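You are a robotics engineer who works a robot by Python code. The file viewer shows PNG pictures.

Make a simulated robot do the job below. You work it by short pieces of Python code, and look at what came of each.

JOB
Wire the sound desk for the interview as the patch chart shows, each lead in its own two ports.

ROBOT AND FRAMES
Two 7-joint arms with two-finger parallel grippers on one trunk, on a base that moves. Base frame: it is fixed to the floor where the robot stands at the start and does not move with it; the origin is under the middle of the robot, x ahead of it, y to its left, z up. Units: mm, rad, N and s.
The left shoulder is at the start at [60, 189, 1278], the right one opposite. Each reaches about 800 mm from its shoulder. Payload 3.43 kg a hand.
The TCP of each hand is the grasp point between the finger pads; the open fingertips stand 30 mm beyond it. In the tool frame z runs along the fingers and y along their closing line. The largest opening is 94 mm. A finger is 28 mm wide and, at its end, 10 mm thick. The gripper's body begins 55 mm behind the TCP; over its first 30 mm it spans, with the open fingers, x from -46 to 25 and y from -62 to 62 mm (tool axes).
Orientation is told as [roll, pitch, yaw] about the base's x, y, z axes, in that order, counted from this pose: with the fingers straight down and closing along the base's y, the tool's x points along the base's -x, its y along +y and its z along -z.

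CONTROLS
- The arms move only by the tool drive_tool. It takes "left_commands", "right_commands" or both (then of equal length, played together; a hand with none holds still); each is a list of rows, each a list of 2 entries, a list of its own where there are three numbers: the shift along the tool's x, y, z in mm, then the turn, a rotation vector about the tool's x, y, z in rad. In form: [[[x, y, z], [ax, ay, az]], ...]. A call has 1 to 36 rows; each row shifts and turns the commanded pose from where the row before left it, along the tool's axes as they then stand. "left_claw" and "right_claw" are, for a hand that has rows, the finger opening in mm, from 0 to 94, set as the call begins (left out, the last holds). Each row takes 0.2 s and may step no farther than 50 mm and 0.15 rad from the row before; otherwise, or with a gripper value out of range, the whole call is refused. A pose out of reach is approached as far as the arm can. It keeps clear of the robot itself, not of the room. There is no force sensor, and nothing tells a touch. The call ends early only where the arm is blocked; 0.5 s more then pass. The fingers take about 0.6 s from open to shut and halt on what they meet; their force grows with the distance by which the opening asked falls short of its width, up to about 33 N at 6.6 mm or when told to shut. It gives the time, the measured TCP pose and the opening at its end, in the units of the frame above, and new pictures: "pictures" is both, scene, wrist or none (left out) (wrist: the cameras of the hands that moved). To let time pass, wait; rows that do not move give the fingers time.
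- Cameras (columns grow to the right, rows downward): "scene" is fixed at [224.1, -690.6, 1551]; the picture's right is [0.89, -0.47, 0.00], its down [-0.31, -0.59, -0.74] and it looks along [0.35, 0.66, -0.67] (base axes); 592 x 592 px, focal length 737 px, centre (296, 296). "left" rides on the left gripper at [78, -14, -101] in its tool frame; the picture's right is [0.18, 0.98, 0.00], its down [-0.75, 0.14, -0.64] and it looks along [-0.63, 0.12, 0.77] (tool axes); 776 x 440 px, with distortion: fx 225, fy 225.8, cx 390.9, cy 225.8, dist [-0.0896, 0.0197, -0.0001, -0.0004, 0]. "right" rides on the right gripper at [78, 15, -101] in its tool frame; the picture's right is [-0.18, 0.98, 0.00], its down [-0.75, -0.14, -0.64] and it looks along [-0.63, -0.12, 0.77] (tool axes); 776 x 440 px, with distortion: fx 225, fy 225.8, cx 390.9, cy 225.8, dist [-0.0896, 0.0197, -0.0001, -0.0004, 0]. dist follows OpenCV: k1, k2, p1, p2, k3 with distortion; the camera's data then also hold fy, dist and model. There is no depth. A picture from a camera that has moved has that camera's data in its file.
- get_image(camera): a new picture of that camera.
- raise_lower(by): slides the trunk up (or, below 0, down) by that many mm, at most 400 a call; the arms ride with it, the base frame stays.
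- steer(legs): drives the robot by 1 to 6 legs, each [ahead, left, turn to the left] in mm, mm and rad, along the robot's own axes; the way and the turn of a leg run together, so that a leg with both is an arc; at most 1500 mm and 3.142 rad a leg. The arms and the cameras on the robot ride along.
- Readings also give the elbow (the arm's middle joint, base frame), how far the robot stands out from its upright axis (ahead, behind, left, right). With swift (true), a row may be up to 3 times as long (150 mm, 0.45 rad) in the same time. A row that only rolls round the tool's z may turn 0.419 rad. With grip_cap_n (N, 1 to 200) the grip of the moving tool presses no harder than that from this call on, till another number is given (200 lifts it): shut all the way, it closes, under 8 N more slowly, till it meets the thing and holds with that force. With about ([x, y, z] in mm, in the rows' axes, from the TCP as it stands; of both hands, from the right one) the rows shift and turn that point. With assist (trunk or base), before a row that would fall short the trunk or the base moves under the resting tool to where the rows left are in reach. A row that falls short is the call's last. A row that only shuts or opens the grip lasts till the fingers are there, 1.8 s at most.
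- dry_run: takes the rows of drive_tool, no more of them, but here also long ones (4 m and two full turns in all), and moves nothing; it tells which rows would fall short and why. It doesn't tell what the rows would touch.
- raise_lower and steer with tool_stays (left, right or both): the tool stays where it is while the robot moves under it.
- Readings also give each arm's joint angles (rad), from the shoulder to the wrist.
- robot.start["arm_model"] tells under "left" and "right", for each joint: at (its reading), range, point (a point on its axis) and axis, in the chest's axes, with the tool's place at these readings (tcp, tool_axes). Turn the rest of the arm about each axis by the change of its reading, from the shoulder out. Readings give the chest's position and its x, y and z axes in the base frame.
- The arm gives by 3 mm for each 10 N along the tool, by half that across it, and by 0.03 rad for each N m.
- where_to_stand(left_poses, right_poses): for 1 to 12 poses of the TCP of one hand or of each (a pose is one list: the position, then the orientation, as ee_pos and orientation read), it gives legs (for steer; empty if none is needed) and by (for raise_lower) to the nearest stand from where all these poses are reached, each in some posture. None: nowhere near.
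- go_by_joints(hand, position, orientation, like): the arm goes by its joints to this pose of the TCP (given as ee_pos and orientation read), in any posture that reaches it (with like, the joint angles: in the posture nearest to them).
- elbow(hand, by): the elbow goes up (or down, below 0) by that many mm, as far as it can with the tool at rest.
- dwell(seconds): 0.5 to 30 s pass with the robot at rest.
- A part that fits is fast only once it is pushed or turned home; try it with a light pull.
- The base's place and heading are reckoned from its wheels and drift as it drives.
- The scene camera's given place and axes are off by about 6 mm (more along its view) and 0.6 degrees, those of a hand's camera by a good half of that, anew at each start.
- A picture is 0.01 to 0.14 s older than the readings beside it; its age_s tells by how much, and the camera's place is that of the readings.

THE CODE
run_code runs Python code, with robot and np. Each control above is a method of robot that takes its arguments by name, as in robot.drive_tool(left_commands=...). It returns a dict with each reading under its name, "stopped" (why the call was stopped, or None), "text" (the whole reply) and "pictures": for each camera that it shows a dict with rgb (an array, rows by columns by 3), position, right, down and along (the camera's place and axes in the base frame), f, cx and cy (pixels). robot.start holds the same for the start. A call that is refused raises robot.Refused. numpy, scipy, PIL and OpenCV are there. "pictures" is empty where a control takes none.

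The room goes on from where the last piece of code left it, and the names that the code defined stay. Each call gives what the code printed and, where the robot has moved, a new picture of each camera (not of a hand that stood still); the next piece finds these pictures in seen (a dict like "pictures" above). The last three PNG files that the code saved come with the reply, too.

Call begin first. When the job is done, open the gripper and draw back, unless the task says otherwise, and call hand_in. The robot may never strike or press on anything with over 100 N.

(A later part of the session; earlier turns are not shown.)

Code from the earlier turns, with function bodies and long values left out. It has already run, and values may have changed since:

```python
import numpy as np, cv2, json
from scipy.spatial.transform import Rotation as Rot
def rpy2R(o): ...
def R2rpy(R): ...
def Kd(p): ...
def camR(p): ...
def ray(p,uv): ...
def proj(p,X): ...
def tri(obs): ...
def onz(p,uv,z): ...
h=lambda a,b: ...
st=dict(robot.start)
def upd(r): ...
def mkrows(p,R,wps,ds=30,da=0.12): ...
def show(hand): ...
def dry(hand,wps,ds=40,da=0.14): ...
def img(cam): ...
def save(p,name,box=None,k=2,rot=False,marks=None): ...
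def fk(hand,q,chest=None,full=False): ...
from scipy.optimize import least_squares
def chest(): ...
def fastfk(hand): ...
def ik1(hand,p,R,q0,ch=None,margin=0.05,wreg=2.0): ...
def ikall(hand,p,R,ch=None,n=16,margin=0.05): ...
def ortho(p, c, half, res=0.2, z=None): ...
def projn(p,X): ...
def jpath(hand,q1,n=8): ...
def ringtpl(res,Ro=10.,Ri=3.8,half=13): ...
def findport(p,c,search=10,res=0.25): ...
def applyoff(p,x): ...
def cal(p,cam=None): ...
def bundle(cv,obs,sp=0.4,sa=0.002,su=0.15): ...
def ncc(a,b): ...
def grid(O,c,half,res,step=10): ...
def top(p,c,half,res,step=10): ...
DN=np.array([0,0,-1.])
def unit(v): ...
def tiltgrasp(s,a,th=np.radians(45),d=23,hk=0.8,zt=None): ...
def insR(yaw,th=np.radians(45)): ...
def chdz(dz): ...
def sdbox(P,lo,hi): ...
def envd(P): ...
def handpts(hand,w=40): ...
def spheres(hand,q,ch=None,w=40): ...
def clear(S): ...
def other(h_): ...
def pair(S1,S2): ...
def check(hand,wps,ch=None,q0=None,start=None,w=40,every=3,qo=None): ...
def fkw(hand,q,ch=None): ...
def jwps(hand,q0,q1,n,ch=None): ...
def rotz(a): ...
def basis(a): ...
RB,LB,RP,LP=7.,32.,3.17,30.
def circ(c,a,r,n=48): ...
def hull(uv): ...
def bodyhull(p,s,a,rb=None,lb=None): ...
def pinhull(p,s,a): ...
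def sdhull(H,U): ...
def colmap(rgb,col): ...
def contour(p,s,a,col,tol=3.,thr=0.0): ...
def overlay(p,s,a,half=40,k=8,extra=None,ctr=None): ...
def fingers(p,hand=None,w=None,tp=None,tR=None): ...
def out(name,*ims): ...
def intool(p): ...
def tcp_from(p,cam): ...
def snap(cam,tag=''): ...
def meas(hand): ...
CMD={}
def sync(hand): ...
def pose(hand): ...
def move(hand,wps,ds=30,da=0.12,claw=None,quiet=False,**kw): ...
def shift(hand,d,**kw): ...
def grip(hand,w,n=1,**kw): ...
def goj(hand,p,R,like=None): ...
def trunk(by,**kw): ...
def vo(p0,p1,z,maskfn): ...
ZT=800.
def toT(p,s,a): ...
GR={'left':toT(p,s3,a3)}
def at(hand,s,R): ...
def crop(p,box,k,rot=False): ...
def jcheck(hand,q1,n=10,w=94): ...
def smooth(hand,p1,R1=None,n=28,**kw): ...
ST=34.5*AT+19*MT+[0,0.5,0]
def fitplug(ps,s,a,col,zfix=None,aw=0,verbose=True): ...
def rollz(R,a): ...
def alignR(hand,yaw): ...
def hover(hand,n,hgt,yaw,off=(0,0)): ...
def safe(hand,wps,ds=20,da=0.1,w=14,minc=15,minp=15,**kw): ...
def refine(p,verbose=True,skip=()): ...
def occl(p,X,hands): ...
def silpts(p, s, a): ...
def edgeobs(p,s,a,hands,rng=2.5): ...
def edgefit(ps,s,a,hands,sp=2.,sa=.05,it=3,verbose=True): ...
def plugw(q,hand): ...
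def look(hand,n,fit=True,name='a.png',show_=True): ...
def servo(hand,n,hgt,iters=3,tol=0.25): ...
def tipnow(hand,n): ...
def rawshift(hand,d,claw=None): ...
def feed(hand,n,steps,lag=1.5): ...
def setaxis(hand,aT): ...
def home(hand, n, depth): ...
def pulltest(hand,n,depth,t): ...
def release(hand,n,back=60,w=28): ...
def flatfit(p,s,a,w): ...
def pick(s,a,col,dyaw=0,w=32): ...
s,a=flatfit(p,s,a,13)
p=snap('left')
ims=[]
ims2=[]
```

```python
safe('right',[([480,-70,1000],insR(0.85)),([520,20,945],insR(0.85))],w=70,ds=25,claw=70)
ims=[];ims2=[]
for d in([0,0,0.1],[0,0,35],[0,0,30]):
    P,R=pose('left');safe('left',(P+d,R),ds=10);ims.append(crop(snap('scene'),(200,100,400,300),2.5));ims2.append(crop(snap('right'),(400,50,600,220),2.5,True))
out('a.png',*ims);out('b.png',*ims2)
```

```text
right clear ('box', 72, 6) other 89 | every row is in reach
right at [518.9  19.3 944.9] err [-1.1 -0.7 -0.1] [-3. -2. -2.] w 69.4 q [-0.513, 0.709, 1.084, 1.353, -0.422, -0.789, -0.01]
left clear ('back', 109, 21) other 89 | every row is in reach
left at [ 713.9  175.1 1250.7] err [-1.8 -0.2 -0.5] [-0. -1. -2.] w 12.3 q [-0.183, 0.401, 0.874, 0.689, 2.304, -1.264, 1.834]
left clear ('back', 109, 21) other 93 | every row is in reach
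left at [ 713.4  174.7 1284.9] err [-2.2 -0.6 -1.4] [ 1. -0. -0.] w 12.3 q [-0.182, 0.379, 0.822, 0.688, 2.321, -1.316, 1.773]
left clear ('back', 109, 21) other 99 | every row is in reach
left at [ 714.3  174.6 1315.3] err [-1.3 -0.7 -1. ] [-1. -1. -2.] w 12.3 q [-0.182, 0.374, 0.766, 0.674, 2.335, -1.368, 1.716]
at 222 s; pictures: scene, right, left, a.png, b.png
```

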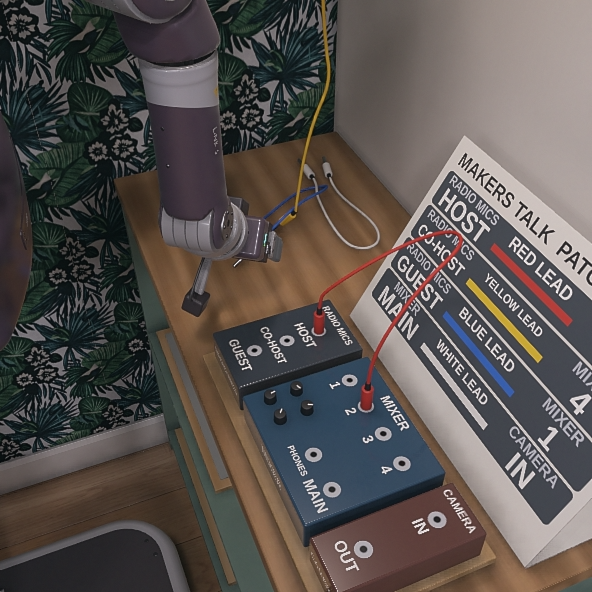

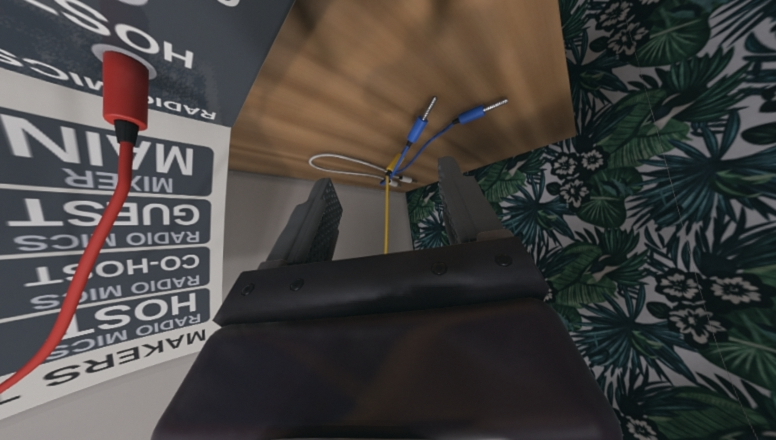

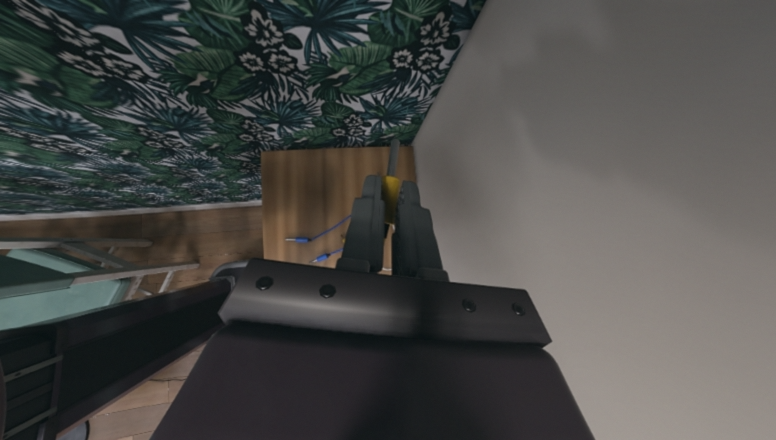

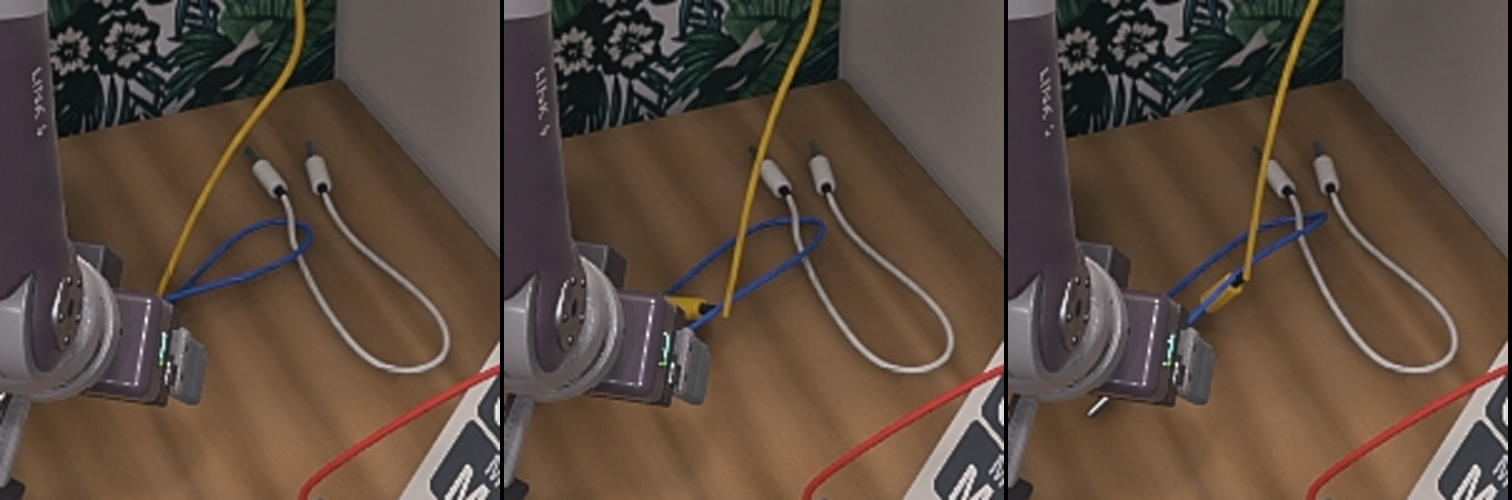

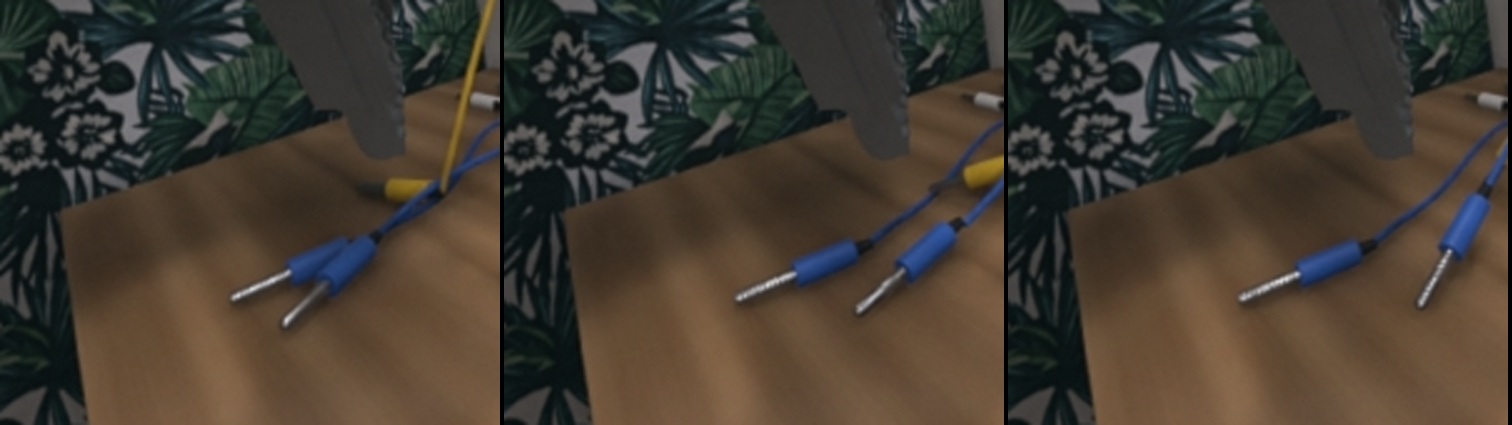

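```python
ims=[];ims2=[]
for d in([0,0,25],[0,0,25],[0,0,25]):
    P,R=pose('left');safe('left',(P+d,R),ds=8);ims.append(crop(snap('scene'),(200,100,400,300),2.5));ims2.append(crop(snap('right'),(340,80,480,230),3.5,True))
out('a.png',*ims);out('b.png',*ims2)
```

```text
left clear ('back', 109, 21) other 104 | every row is in reach
left at [ 713.6  176.5 1340.3] err [-2.   1.1 -0.9] [-1. -1. -0.] w 12.3 q [-0.182, 0.368, 0.721, 0.66, 2.342, -1.412, 1.67]
left clear ('back', 109, 21) other 108 | every row is in reach
left at [ 714.3  175.2 1365.7] err [-1.4 -0.2 -0.5] [-0. -1. -1.] w 12.3 q [-0.182, 0.384, 0.661, 0.634, 2.349, -1.459, 1.621]
left clear ('back', 109, 21) other 111 | every row is in reach
left at [ 713.4  175.9 1389.6] err [-2.3  0.5 -1.7] [ 0.  1. -0.] w 12.3 q [-0.182, 0.405, 0.6, 0.604, 2.354, -1.511, 1.569]
at 227 s; pictures: scene, left, a.png, b.png
```

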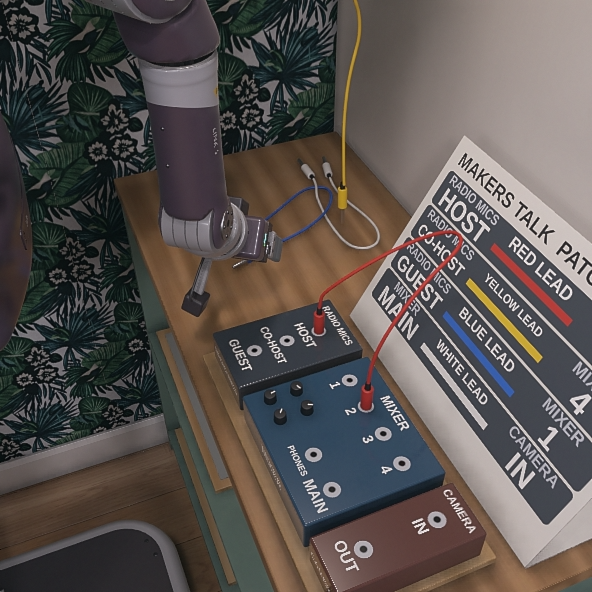

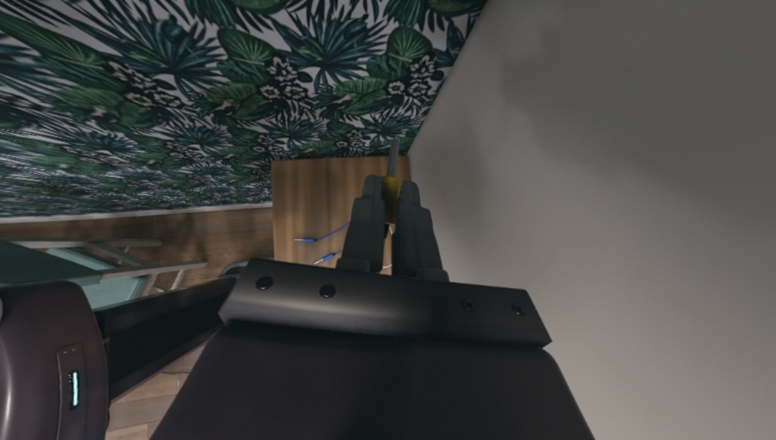

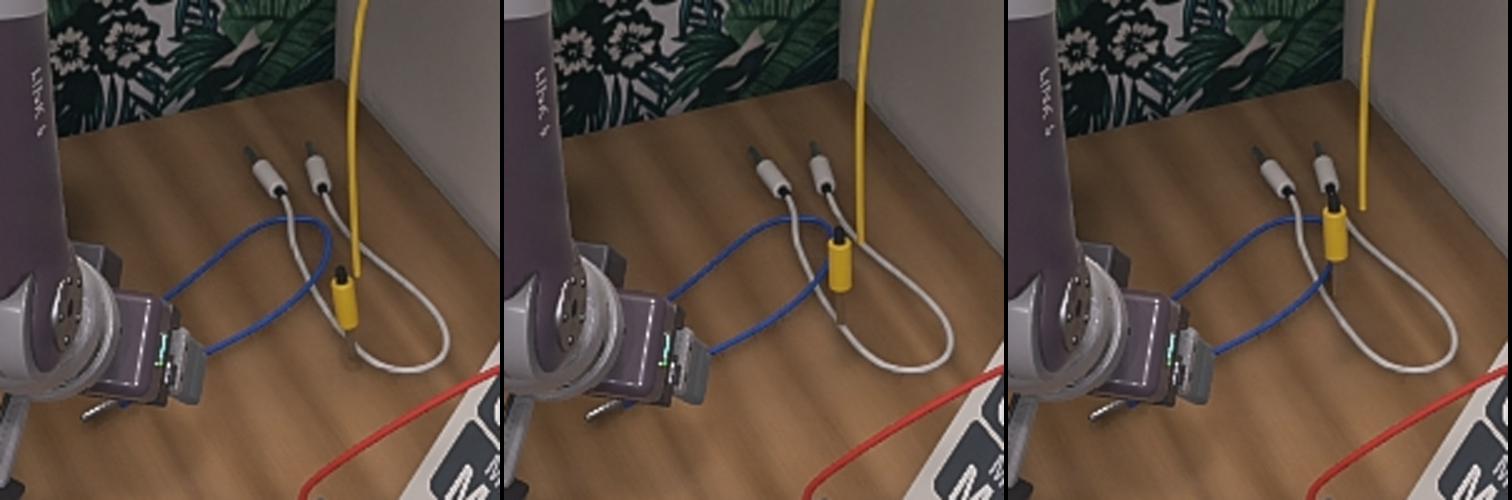

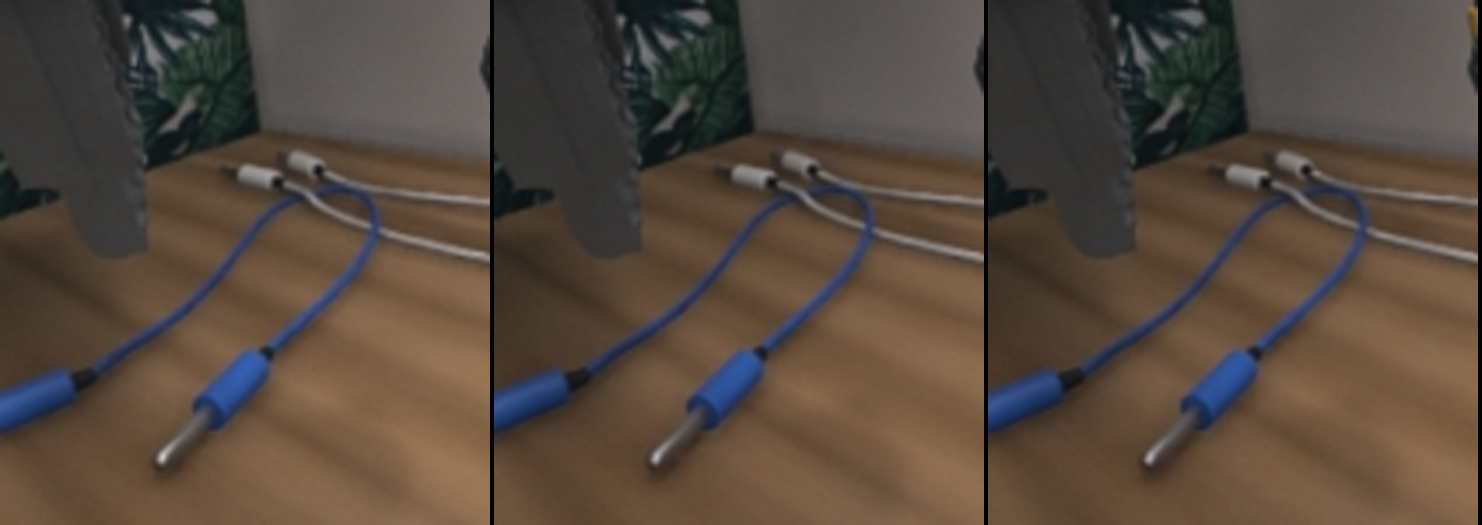

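```python
P,R=pose('left');tgt=np.array([640,185,1420.])
check('left',(tgt,R),every=0,w=14);r=dry('left',(tgt,R))
if 'every row' in r['text']: smooth('left',tgt)
upd(robot.dwell(seconds=20))
ims=[]
for i in range(3):
    upd(robot.dwell(seconds=0.5));pr=snap('right');ims.append(crop(pr,(300,110,470,270),3,True))
out('a.png',*ims)
```

```text
worst ('back', 128, 21) ikerr 0.0 other arm 123
3 every row is in reach
left at [ 637.6  185.7 1419.3] err [-2.4  0.7 -0.7] [ 1. -1. -1.] w 12.3 q [-0.209, 0.016, 0.777, 0.873, 2.351, -1.491, 1.628]
at 258 s; pictures: scene, left, a.png
```

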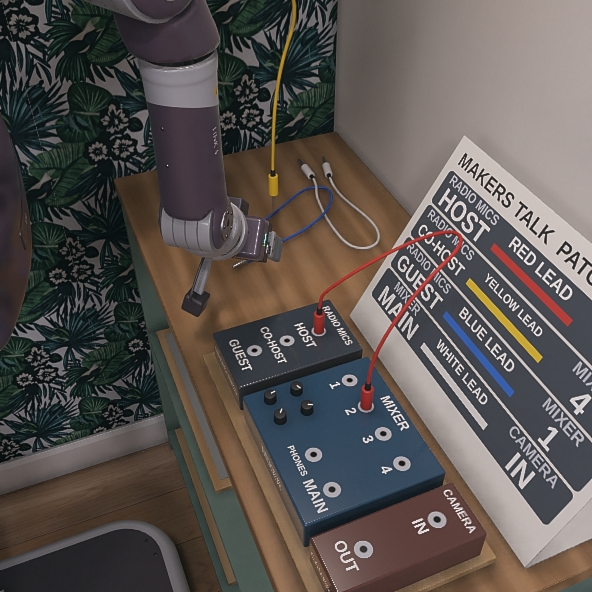

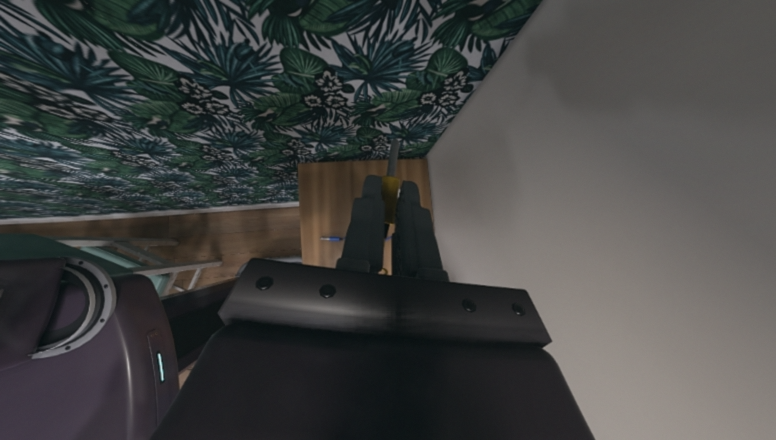

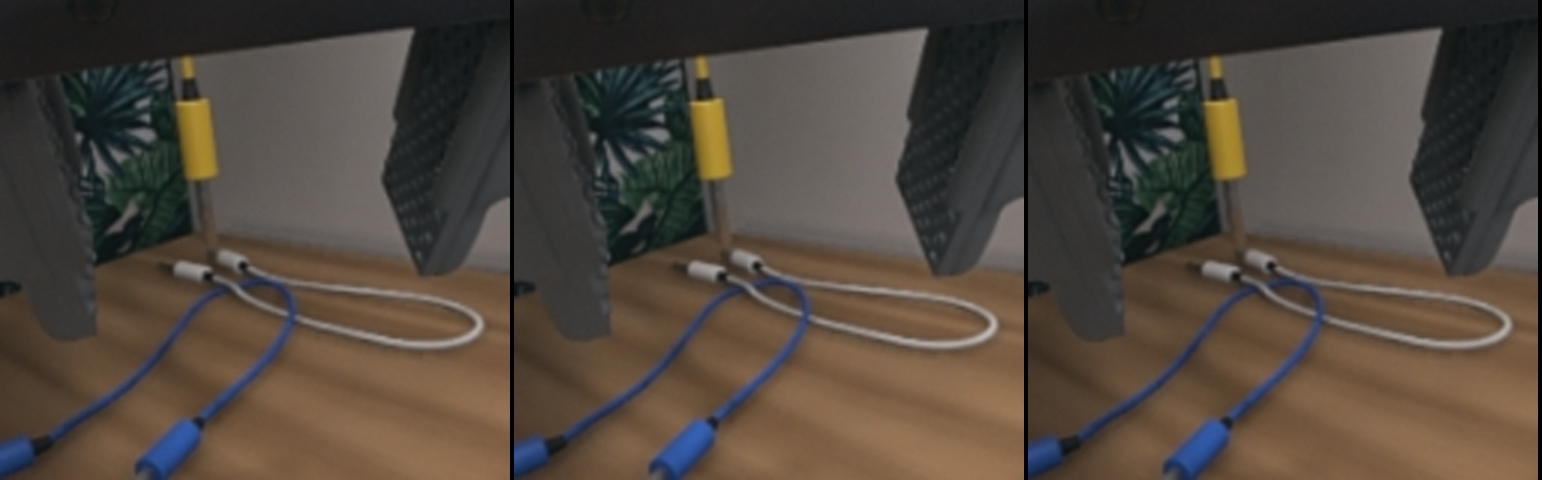

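```python
def survey(c,col,views_=((1.15,-60),(0.65,-55))):
    s0=c+[0,0,-16];prs=[snap('right')]
    for yw,off in views_:
        Rv_=insR(yw)
        if not safe('right',(s0-Rv_@ST+off*unit([np.cos(yw),np.sin(yw),0]),Rv_),ds=15,w=70): break
        prs.append(snap('right'))
    qs_=[cal(p) for p in prs]
    if col!='white': s,a=fitplug(qs_,s0,DN,col)
    else: s,a=s0,DN
    s,a=edgefit(qs_,s,a,[],sp=3,sa=.05);print(s,a)
    out('a.png',*[overlay(q,s,a,40,6) for q in qs_]);return s,a
sc=snap('scene');c,e=tri([(cal(pr),(470-197/3,270-138/3)),(cal(sc),(273,185))]);print(c,e)
s,a=survey(c,'yellow')
```

```text
[619.08 132.97 937.67] [0.8, 0.8]
right clear ('box', 80, 33) other 150 | every row is in reach
right at [587.1  60.9 956.2] err [-0.1  0.3  0. ] [-2.  1.  3.] w 69.4 q [-0.443, 0.939, 0.733, 1.196, -1.066, -0.62, 0.337]
right clear ('box', 89, 33) other 115 | every row is in reach
right at [560.6  87.5 955.8] err [ 0.1 -0.3 -0.4] [-0.  2. -2.] w 69.4 q [-0.723, 0.775, 0.984, 1.185, -0.024, -0.588, 0.007]
fit [620.01 133.94 920.85] [-0.   -0.01 -1.  ] bias [-0.87 -1.24 -1.08] med 0.15
edgefit moved [-0.27 -0.02  0.42] tip moved [0.08 0.28 0.42] axis [ 0.01  0.   -1.  ] n [80, 68, 82] bias [-0.03  0.4  -0.16]
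[619.75 133.92 921.27] [ 0.01  0.   -1.  ]
at 262 s; pictures: scene, right, a.png
```

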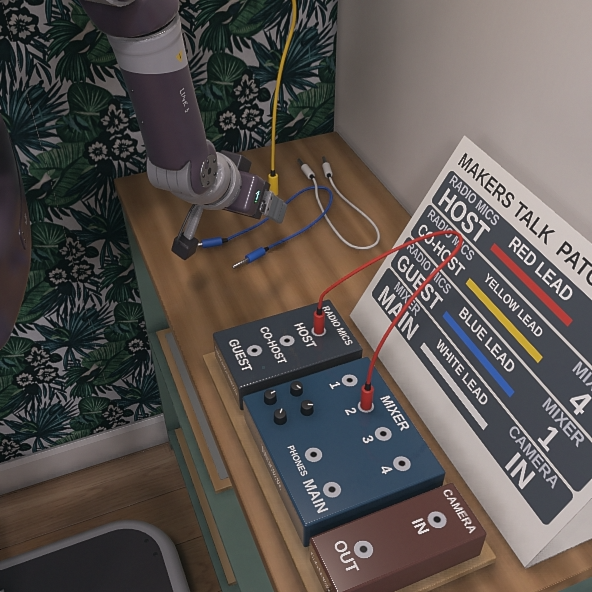

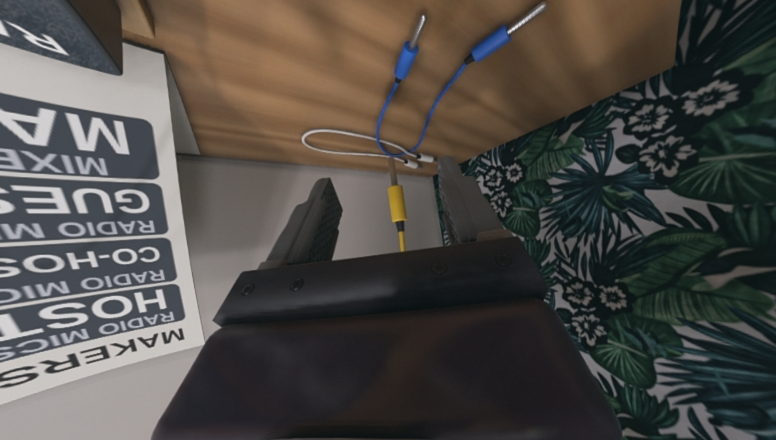

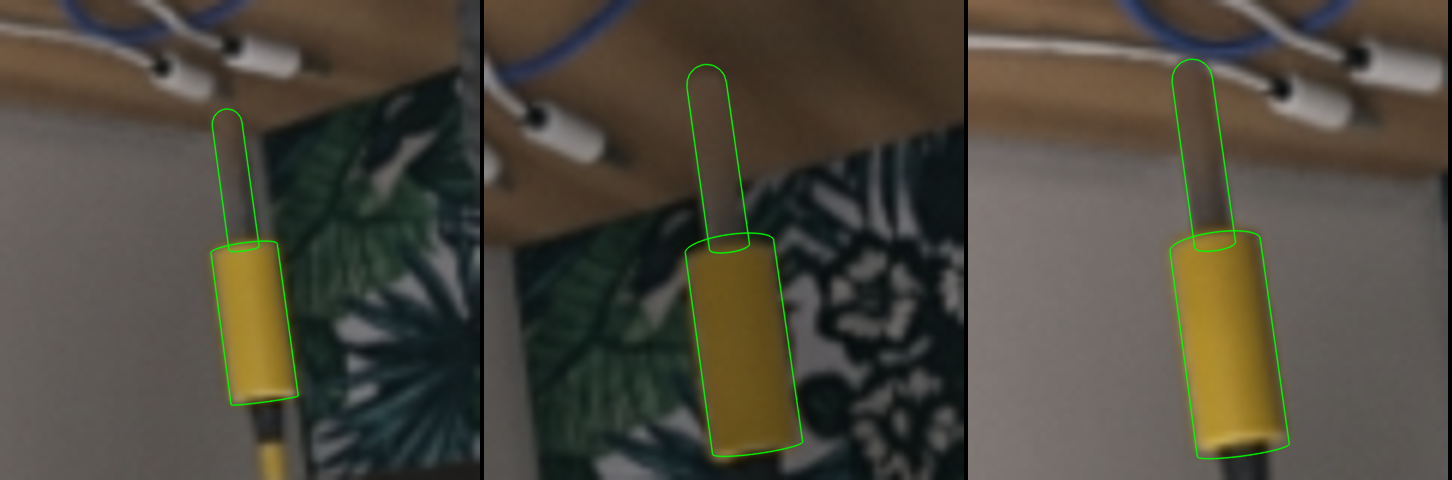

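```python
def grab(s,a,yaw):
    R=insR(yaw);Pg=s-R@ST;N_=unit([np.cos(yaw),np.sin(yaw),0])
    move('right',(Pg-25*N_,R),ds=15,claw=44);move('right',(Pg,R),ds=10)
    p=snap('right');q=cal(p);s2,a2=edgefit([q],s,a,[(p['tp'],p['tR'],44)],sp=1.5,sa=.01);g=toT(p,s2,a2);print('in tool',g)
    grip('right',24);grip('right',17);grip('right',0)
    p2=snap('right');GR['right']=(np.array([g[0][0],0.3,g[0][2]]),unit([g[1][0],0.003,g[1][2]]))
    out('a.png',overlay(q,s2,a2,50,5,fingers(p,w=44)),overlay(cal(p2),*plugw(p2,'right'),50,5,fingers(p2)))
grab(s,a,0.65)
P,R=pose('left')
wps=[([645,185,1330],R),([645,190,1300],rollz(R,1.0)),([640,200,1270],rollz(R,2.1)),([630,210,1240],rollz(R,np.pi)),([620,220,1160],insR(0.8)),([600,210,1090],insR(0.2)),([590,170,1070],insR(-0.5))]
qo=ik1('right',[540,-40,1000],insR(0.5),np.array(st['right_joint angles']))[0]
check('left',wps,every=4,w=14,qo=qo);r=dry('left',wps[:4],45,0.14)
```

```text
right at [583.7 106.9 955. ] err [-1.3  0.  -0.7] [-1.  2.  4.] w 43.7 q [-0.723, 0.852, 0.908, 1.096, -0.042, -0.497, 0.017]
right at [602.9 122.9 956.4] err [-2.   0.9  0.7] [-2.  3.  4.] w 43.7 q [-0.726, 0.918, 0.841, 1.021, -0.044, -0.424, 0.023]
edgefit moved [0.8  2.71 0.11] tip moved [0.3  2.31 0.11] axis [-0.01 -0.01 -1.  ] n [77] bias [-0.23]
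in tool (array([ 9.22, -0.27, 40.26]), array([ 0.71, -0.  ,  0.7 ]))
right width 23.5 None
right width 16.5 None
right width 12.4 None
3 [ 645.  185. 1330.] [-0.2   0.03  0.94  0.95  2.32 -1.32  1.8 ] 0.0 ('back', 181, 21) 110
7 [ 645.  187. 1318.] [-0.2   0.04  0.91  1.    2.31 -1.28  1.44] 0.0 ('back', 180, 21) 110
11 [ 645.  189. 1306.] [-0.19  0.07  0.88  1.06  2.3  -1.25  1.07] 0.0 ('back', 153, 33) 109
15 [ 644.  192. 1295.] [-0.19  0.08  0.86  1.11  2.29 -1.21  0.72] 0.0 ('back', 137, 33) 109
19 [ 643.  195. 1285.] [-0.18  0.1   0.84  1.16  2.27 -1.18  0.38] 0.0 ('back', 132, 33) 110
23 [ 641.  198. 1275.] [-0.18  0.12  0.81  1.21  2.25 -1.15  0.05] 0.0 ('back', 139, 33) 111
27 [ 638.  202. 1265.] [-0.17  0.13  0.79  1.26  2.24 -1.12 -0.29] 0.0 ('back', 158, 33) 111
31 [ 635.  205. 1254.] [-0.16  0.15  0.76  1.32  2.21 -1.08 -0.63] 0.0 ('back', 188, 33) 111
35 [ 631.  209. 1243.] [-0.16  0.17  0.74  1.38  2.19 -1.05 -0.96] 0.0 ('back', 198, 12) 112
39 [ 624.  216. 1192.] [-0.12  0.07  0.91  1.51  1.9  -0.77 -0.96] 0.0 ('left', 204, 3) 115
43 [ 614.  217. 1140.] [-0.04 -0.11  1.24  1.5   1.36 -0.52 -0.73] 0.0 ('left', 205, 3) 132
47 [ 603.  211. 1100.] [ 0.09 -0.29  1.59  1.39  0.6  -0.37 -0.36] 0.1 ('left', 207, 15) 153
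51 [ 596.  195. 1082.] [ 0.22 -0.23  1.58  1.42 -0.33 -0.43  0.17] 0.0 ('left', 203, 36) 166
55 [ 591.  175. 1072.] [ 0.33 -0.04  1.41  1.47 -0.9  -0.57  0.33] 0.0 ('left', 173, 36) 164
56 [ 590.  170. 1070.] [ 0.35  0.01  1.38  1.47 -1.02 -0.6   0.35] 0.0 ('left', 167, 36) 162
worst ('back', 132, 33) ikerr 0.1 other arm 109
27 every row is in reach
at 266 s; pictures: scene, right, a.png
```

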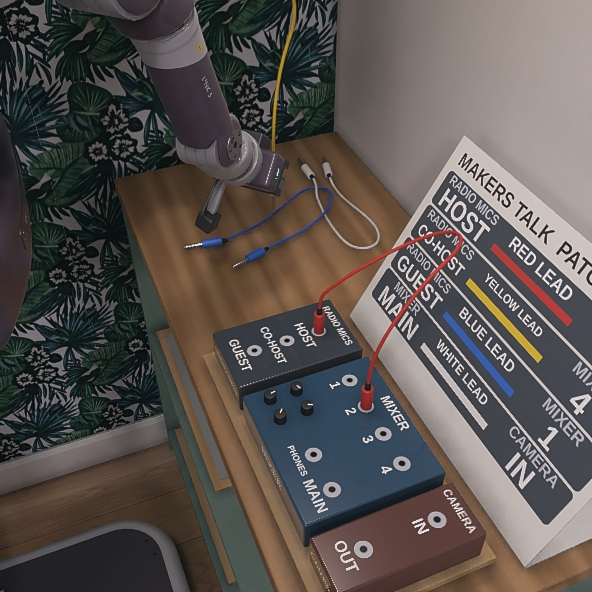

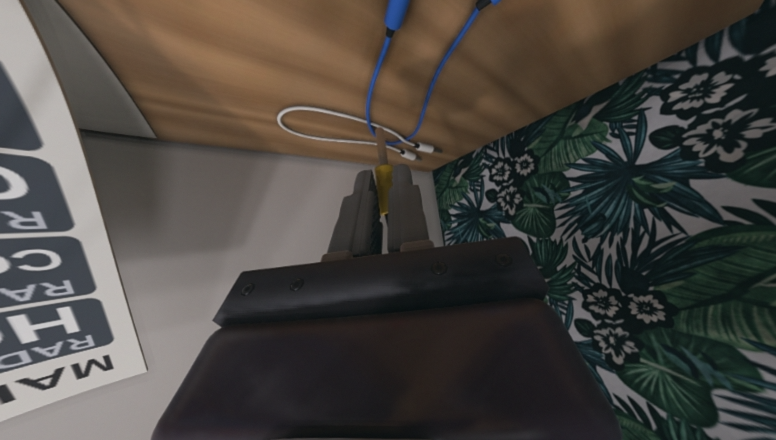

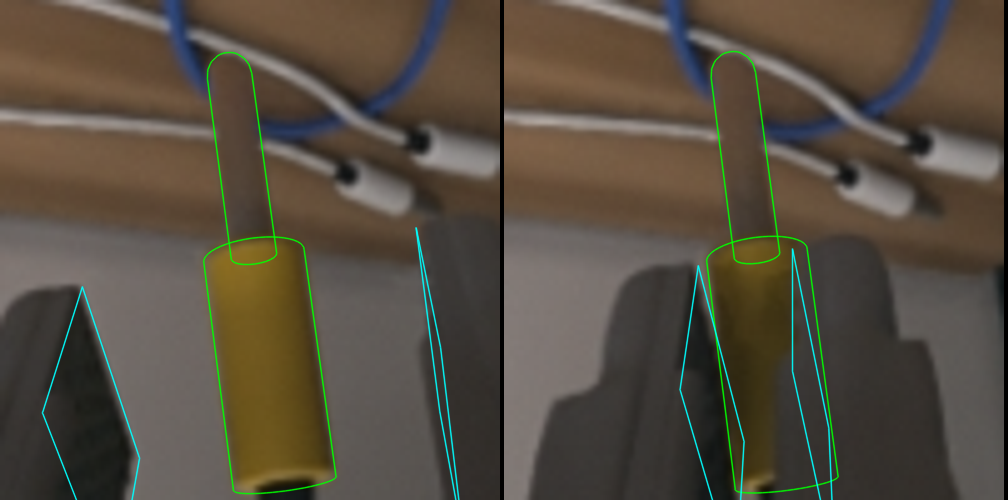

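```python
wps=[([660,165,1340],R),([665,150,1320],rollz(R,1.0)),([665,140,1300],rollz(R,2.1)),([660,135,1280],rollz(R,np.pi))]
safe('left',wps,da=0.12,minp=40)
pl=snap('left');save(pl,'a.png',rot=True,k=1.6)
```

```text
left clear ('back', 105, 33) other 61 | every row is in reach
left at [ 659.5  136.4 1280. ] err [-0.5  1.4  0. ] [-2. -1. -2.] w 12.3 q [-0.3, 0.321, 0.569, 1.201, 2.306, -1.257, -1.138]
at 273 s; pictures: scene, left, a.png
```

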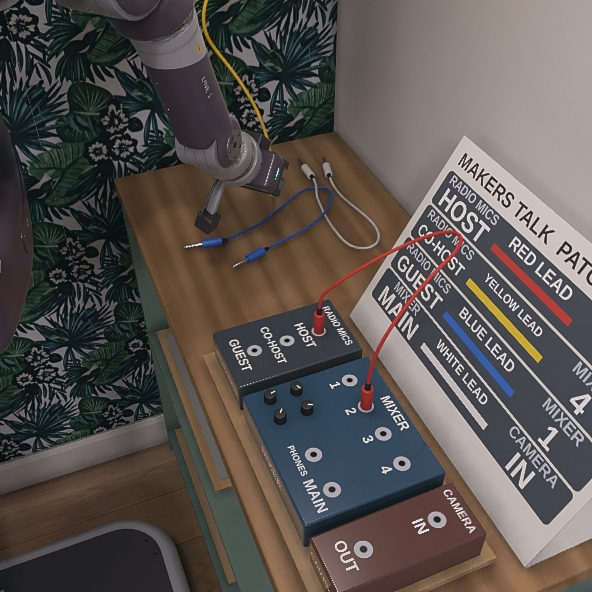

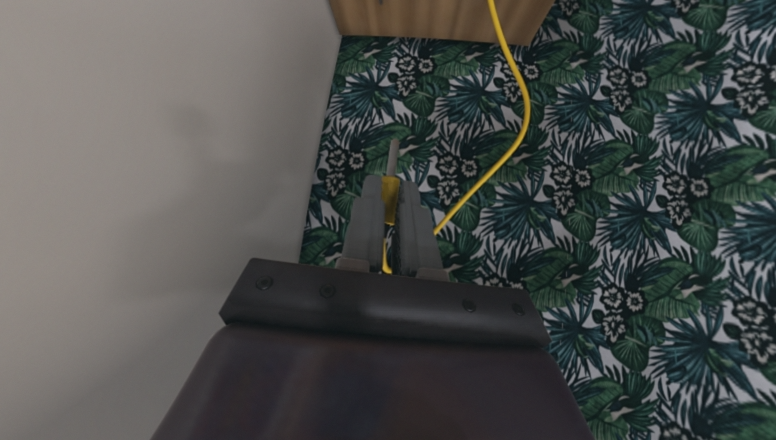

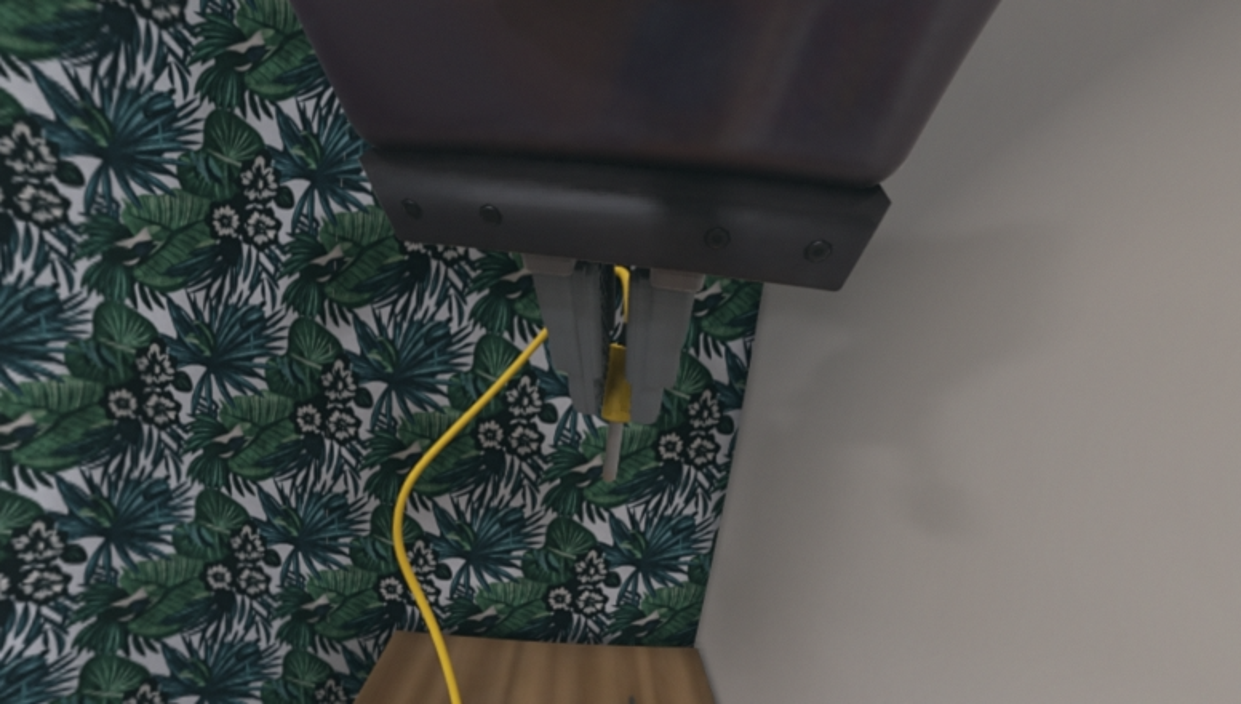

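```python
t60=np.radians(60)
ok=safe('left',[([650,185,1250],insR(1.0,np.radians(55)))],minp=40)
ok=ok and safe('right',[([590,20,1000],insR(0.55))],minp=40)
ok=ok and safe('left',[([640,215,1200],insR(0.7,t60)),([630,220,1150],insR(0.2,t60))],minp=40)
ims=[crop(snap('scene'),(130,0,480,350),2)]
ok=ok and safe('left',[([610,190,1100],insR(-0.3,t60)),([600,170,1070],insR(-0.6))],minp=40)
ims.append(crop(snap('scene'),(130,0,480,350),2));out('a.png',*ims)
```

```text
left clear ('back', 168, 12) other 44 | every row is in reach
left at [ 649.4  186.2 1248.5] err [-0.6  1.2 -1.5] [-2.  4. -1.] w 12.4 q [-0.244, 0.122, 0.784, 1.452, 1.902, -1.002, -0.955]
right clear ('chart', 108, 0) other 44 | every row is in reach
right at [589.   20.1 999.7] err [-1.   0.1 -0.3] [2. 3. 4.] w 12.4 q [-0.548, 0.583, 1.004, 1.339, -0.138, -0.571, 0.045]
left clear ('back', 191, 0) other 66 | every row is in reach
left at [ 630.4  219.8 1149.8] err [ 0.4 -0.2 -0.2] [ 4.  1. -7.] w 12.2 q [0.15, -0.08, 1.255, 1.677, 0.178, -0.763, -0.063]
left clear ('left', 153, 36) other 110 | every row is in reach
left at [ 600.4  171.4 1069. ] err [ 0.4  1.4 -1. ] [ 1. -8. -3.] w 12.6 q [0.38, 0.236, 1.112, 1.574, -1.087, -0.668, 0.267]
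at 281 s; pictures: scene, right, left, a.png
```

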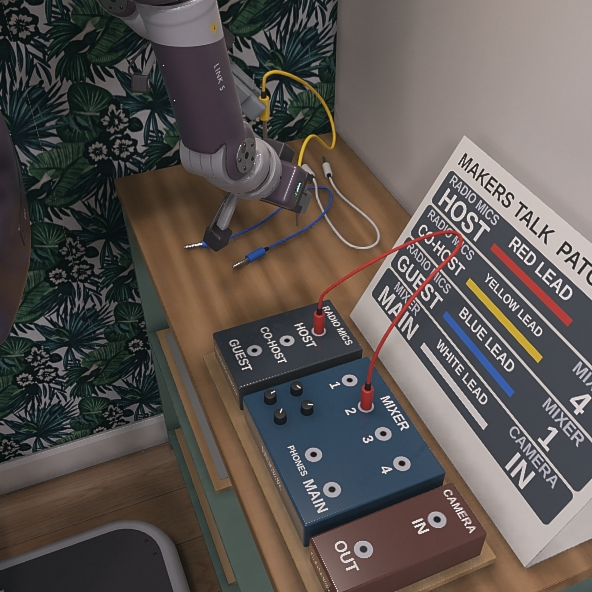

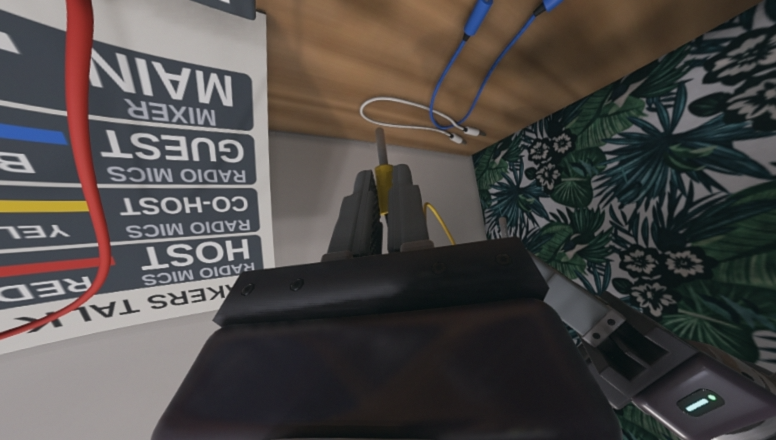

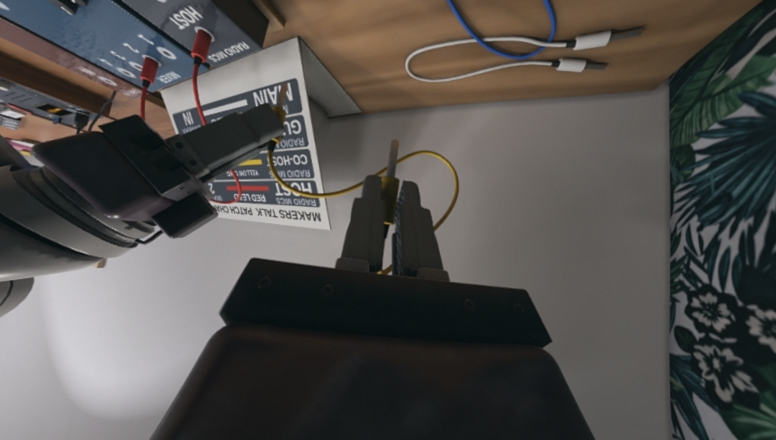

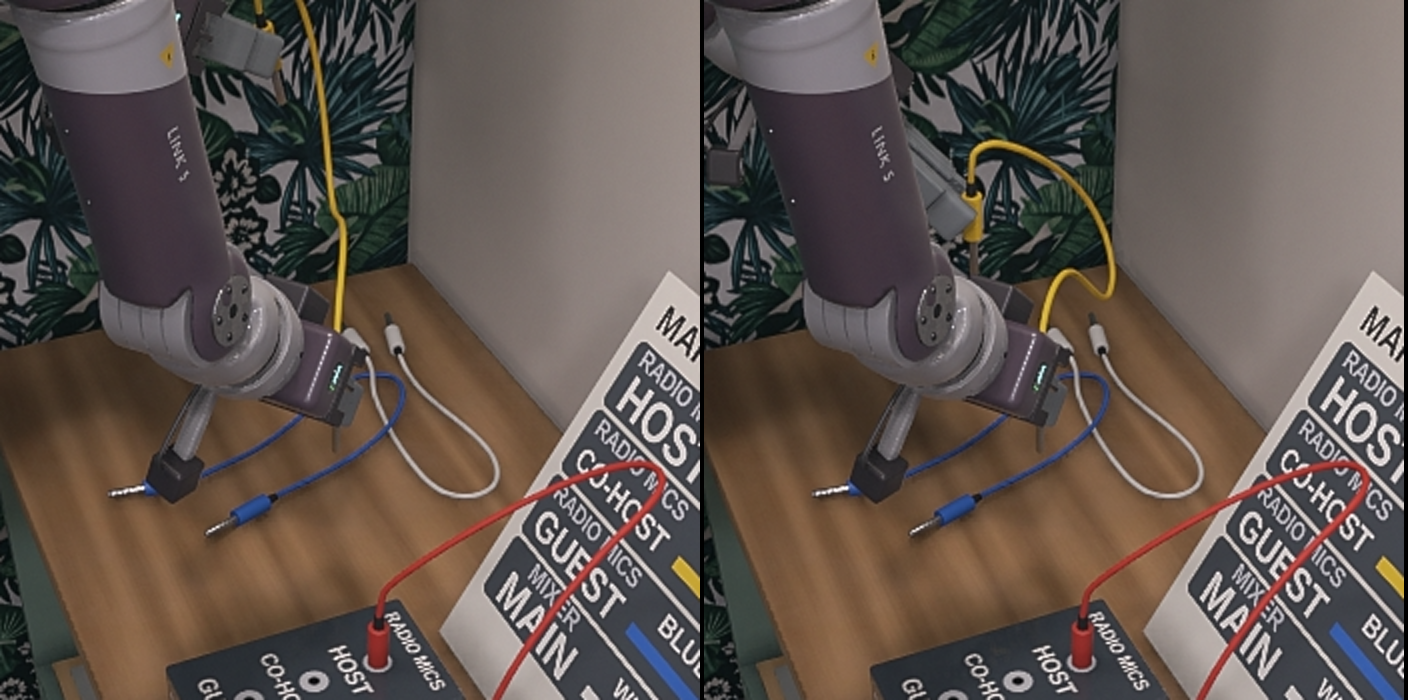

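```python
ok=safe('left',[([540,170,1120],insR(-0.5))],minp=30)
ok=ok and safe('right',[([520,-40,1090],insR(0.45)),([490,-170,1110],insR(0.3))],minp=30)
ims=[crop(snap('scene'),(130,0,592,462),1.5)]
ok=ok and safe('left',[([510,40,1110],insR(-0.55))],minp=30)
ok=ok and safe('right',[([490,-310,1090],insR(0.1))],minp=30)
ims.append(crop(snap('scene'),(130,0,592,462),1.5));out('a.png',*ims)
```

```text
left clear ('left', 157, 36) other 99 | every row is in reach
left at [ 539.3  171.6 1118.1] err [-0.7  1.6 -1.9] [-4.  0. -3.] w 12.6 q [0.41, -0.099, 1.141, 1.906, -0.993, -0.668, 0.234]
right clear ('chart', 135, 0) other 105 | every row is in reach
right at [ 489.6 -170.2 1111. ] err [-0.4 -0.2  1. ] [-2.  4. -3.] w 12.4 q [-0.051, -0.065, 1.126, 2.047, -0.354, -0.752, 0.016]
left clear ('left', 189, 36) other 143 | every row is in reach
left at [ 508.1   40.  1108.8] err [-1.9  0.  -1.2] [-4.  0. -3.] w 12.6 q [-0.185, -0.099, 1.194, 1.977, -0.297, -0.721, 0.033]
right clear ('knob', 193, 9) other 159 | every row is in reach
right at [ 489.1 -310.6 1089.8] err [-0.9 -0.6 -0.2] [-4.  2. -1.] w 12.4 q [0.482, 0.084, 1.114, 1.906, -0.698, -0.754, 0.03]
at 291 s; pictures: scene, right, left, a.png
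```

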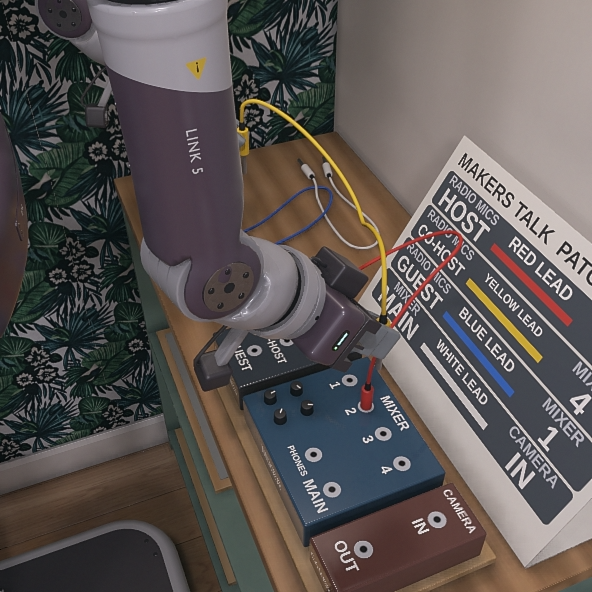

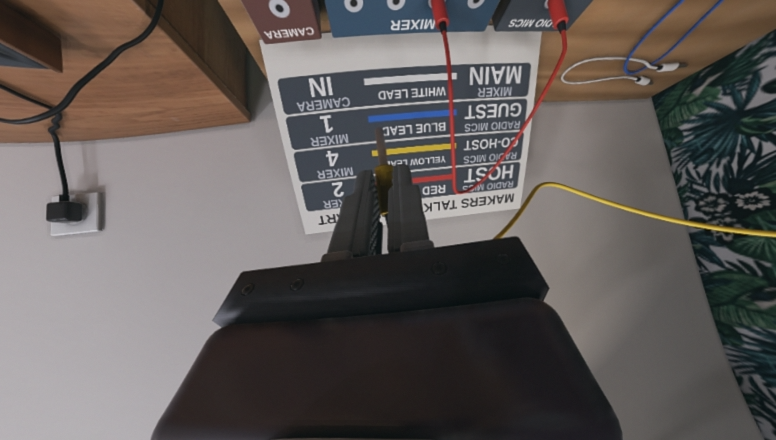

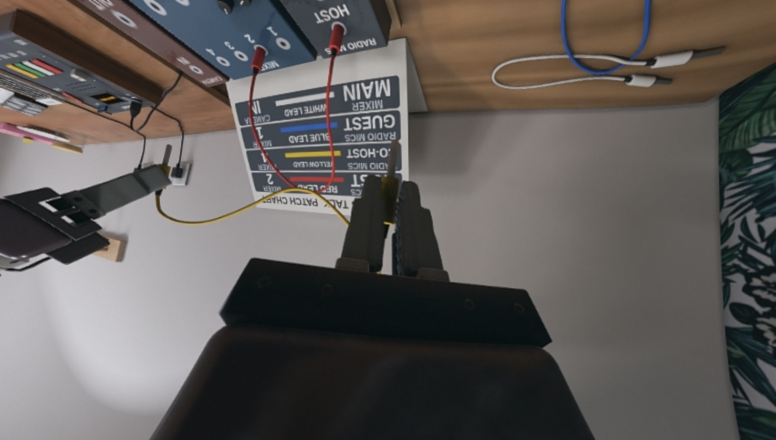

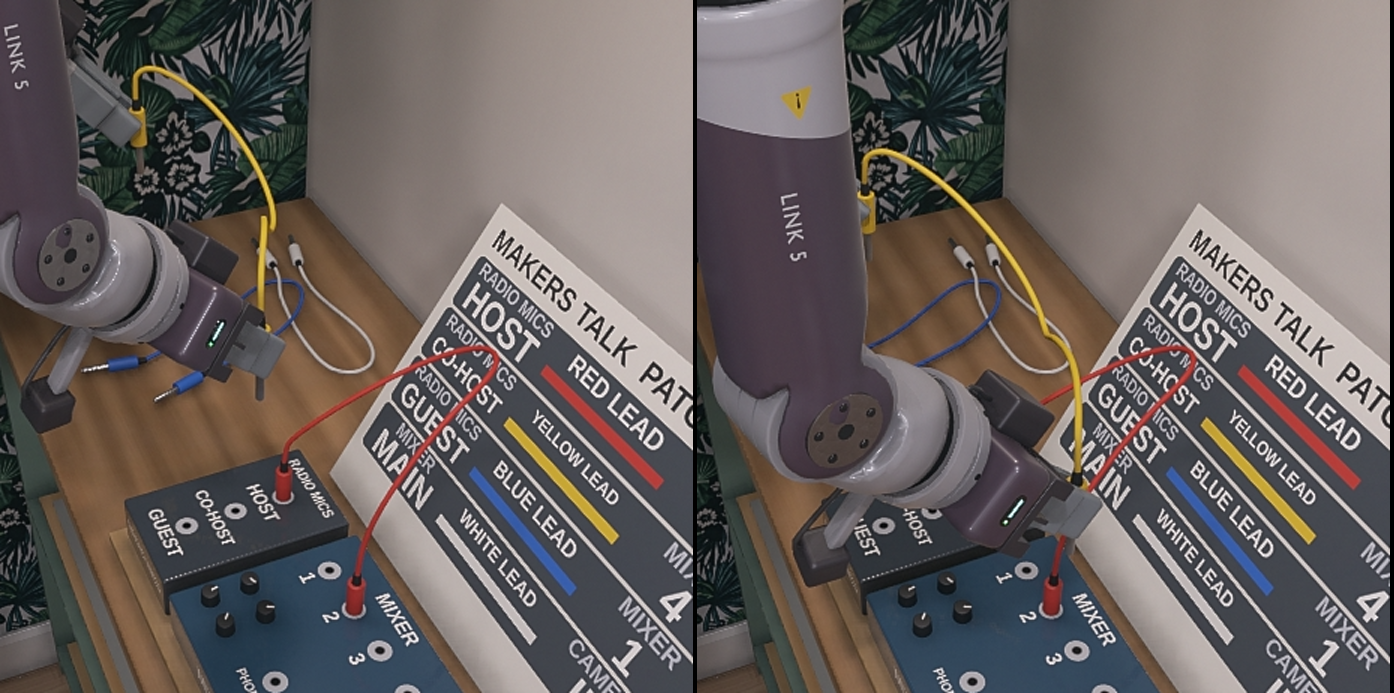

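```python
def both(L_,R_,ds=20,da=0.1):
    rl=mkrows(*pose('left'),[L_],ds,da);rr_=mkrows(*pose('right'),[R_],ds,da);n=max(len(rl),len(rr_))
    def nrows(hand,T):
        p,R=pose(hand);rv=Rot.from_matrix(R.T@T[1]).as_rotvec()/n;dp=(np.array(T[0])-p)/n;o=[]
        for i in range(n): o.append([(R.T@dp).tolist(),rv.tolist()]);R=R@Rot.from_rotvec(rv).as_matrix()
        return o
    a=dict(left_commands=nrows('left',L_),right_commands=nrows('right',R_))
    t=robot.dry_run(**a)['text'].split('\n')[0]
    if 'every row' not in t: print(t);return False
    r=upd(robot.drive_tool(**a));ok=not r['stopped'] and 'short' not in r['text']
    for hh,T in(('left',L_),('right',R_)):
        CMD[hh]=(np.array(T[0],float),T[1]);e=meas(hh)[0]-T[0];print(hh,'err',e.round(1),st[hh+'_joint angles'])
        if not ok or np.linalg.norm(e)>6: sync(hh);ok=False
    if not ok: print(r['text'])
    return ok
ims=[]
for hg in(190,130,70):
    if not both(hover('left','COHOST',hg,-0.65),hover('right','4',hg,0.1)): break
    ims.append(crop(snap('scene'),(230,100,550,480),1.6))
out('a.png',*ims)
```

```text
left err [-1.7  0.3 -0.7] [-0.599, -0.01, 1.136, 1.812, 0.054, -0.588, -0.017]
right err [-0.8 -1.   0.2] [0.445, 0.091, 1.018, 1.855, -0.77, -0.658, 0.171]
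left err [-0.6 -0.4 -0.6] [-0.597, 0.166, 1.213, 1.676, 0.045, -0.702, -0.007]
right err [-0.2 -0.5  0.9] [0.443, 0.241, 1.115, 1.717, -0.681, -0.74, 0.058]
left err [-1.6 -0.7 -0. ] [-0.602, 0.391, 1.274, 1.491, 0.045, -0.805, -0.002]
right err [-0.1  0.3  0.3] [0.442, 0.454, 1.183, 1.529, -0.621, -0.813, -0.023]
at 296 s; pictures: scene, right, left, a.png
```

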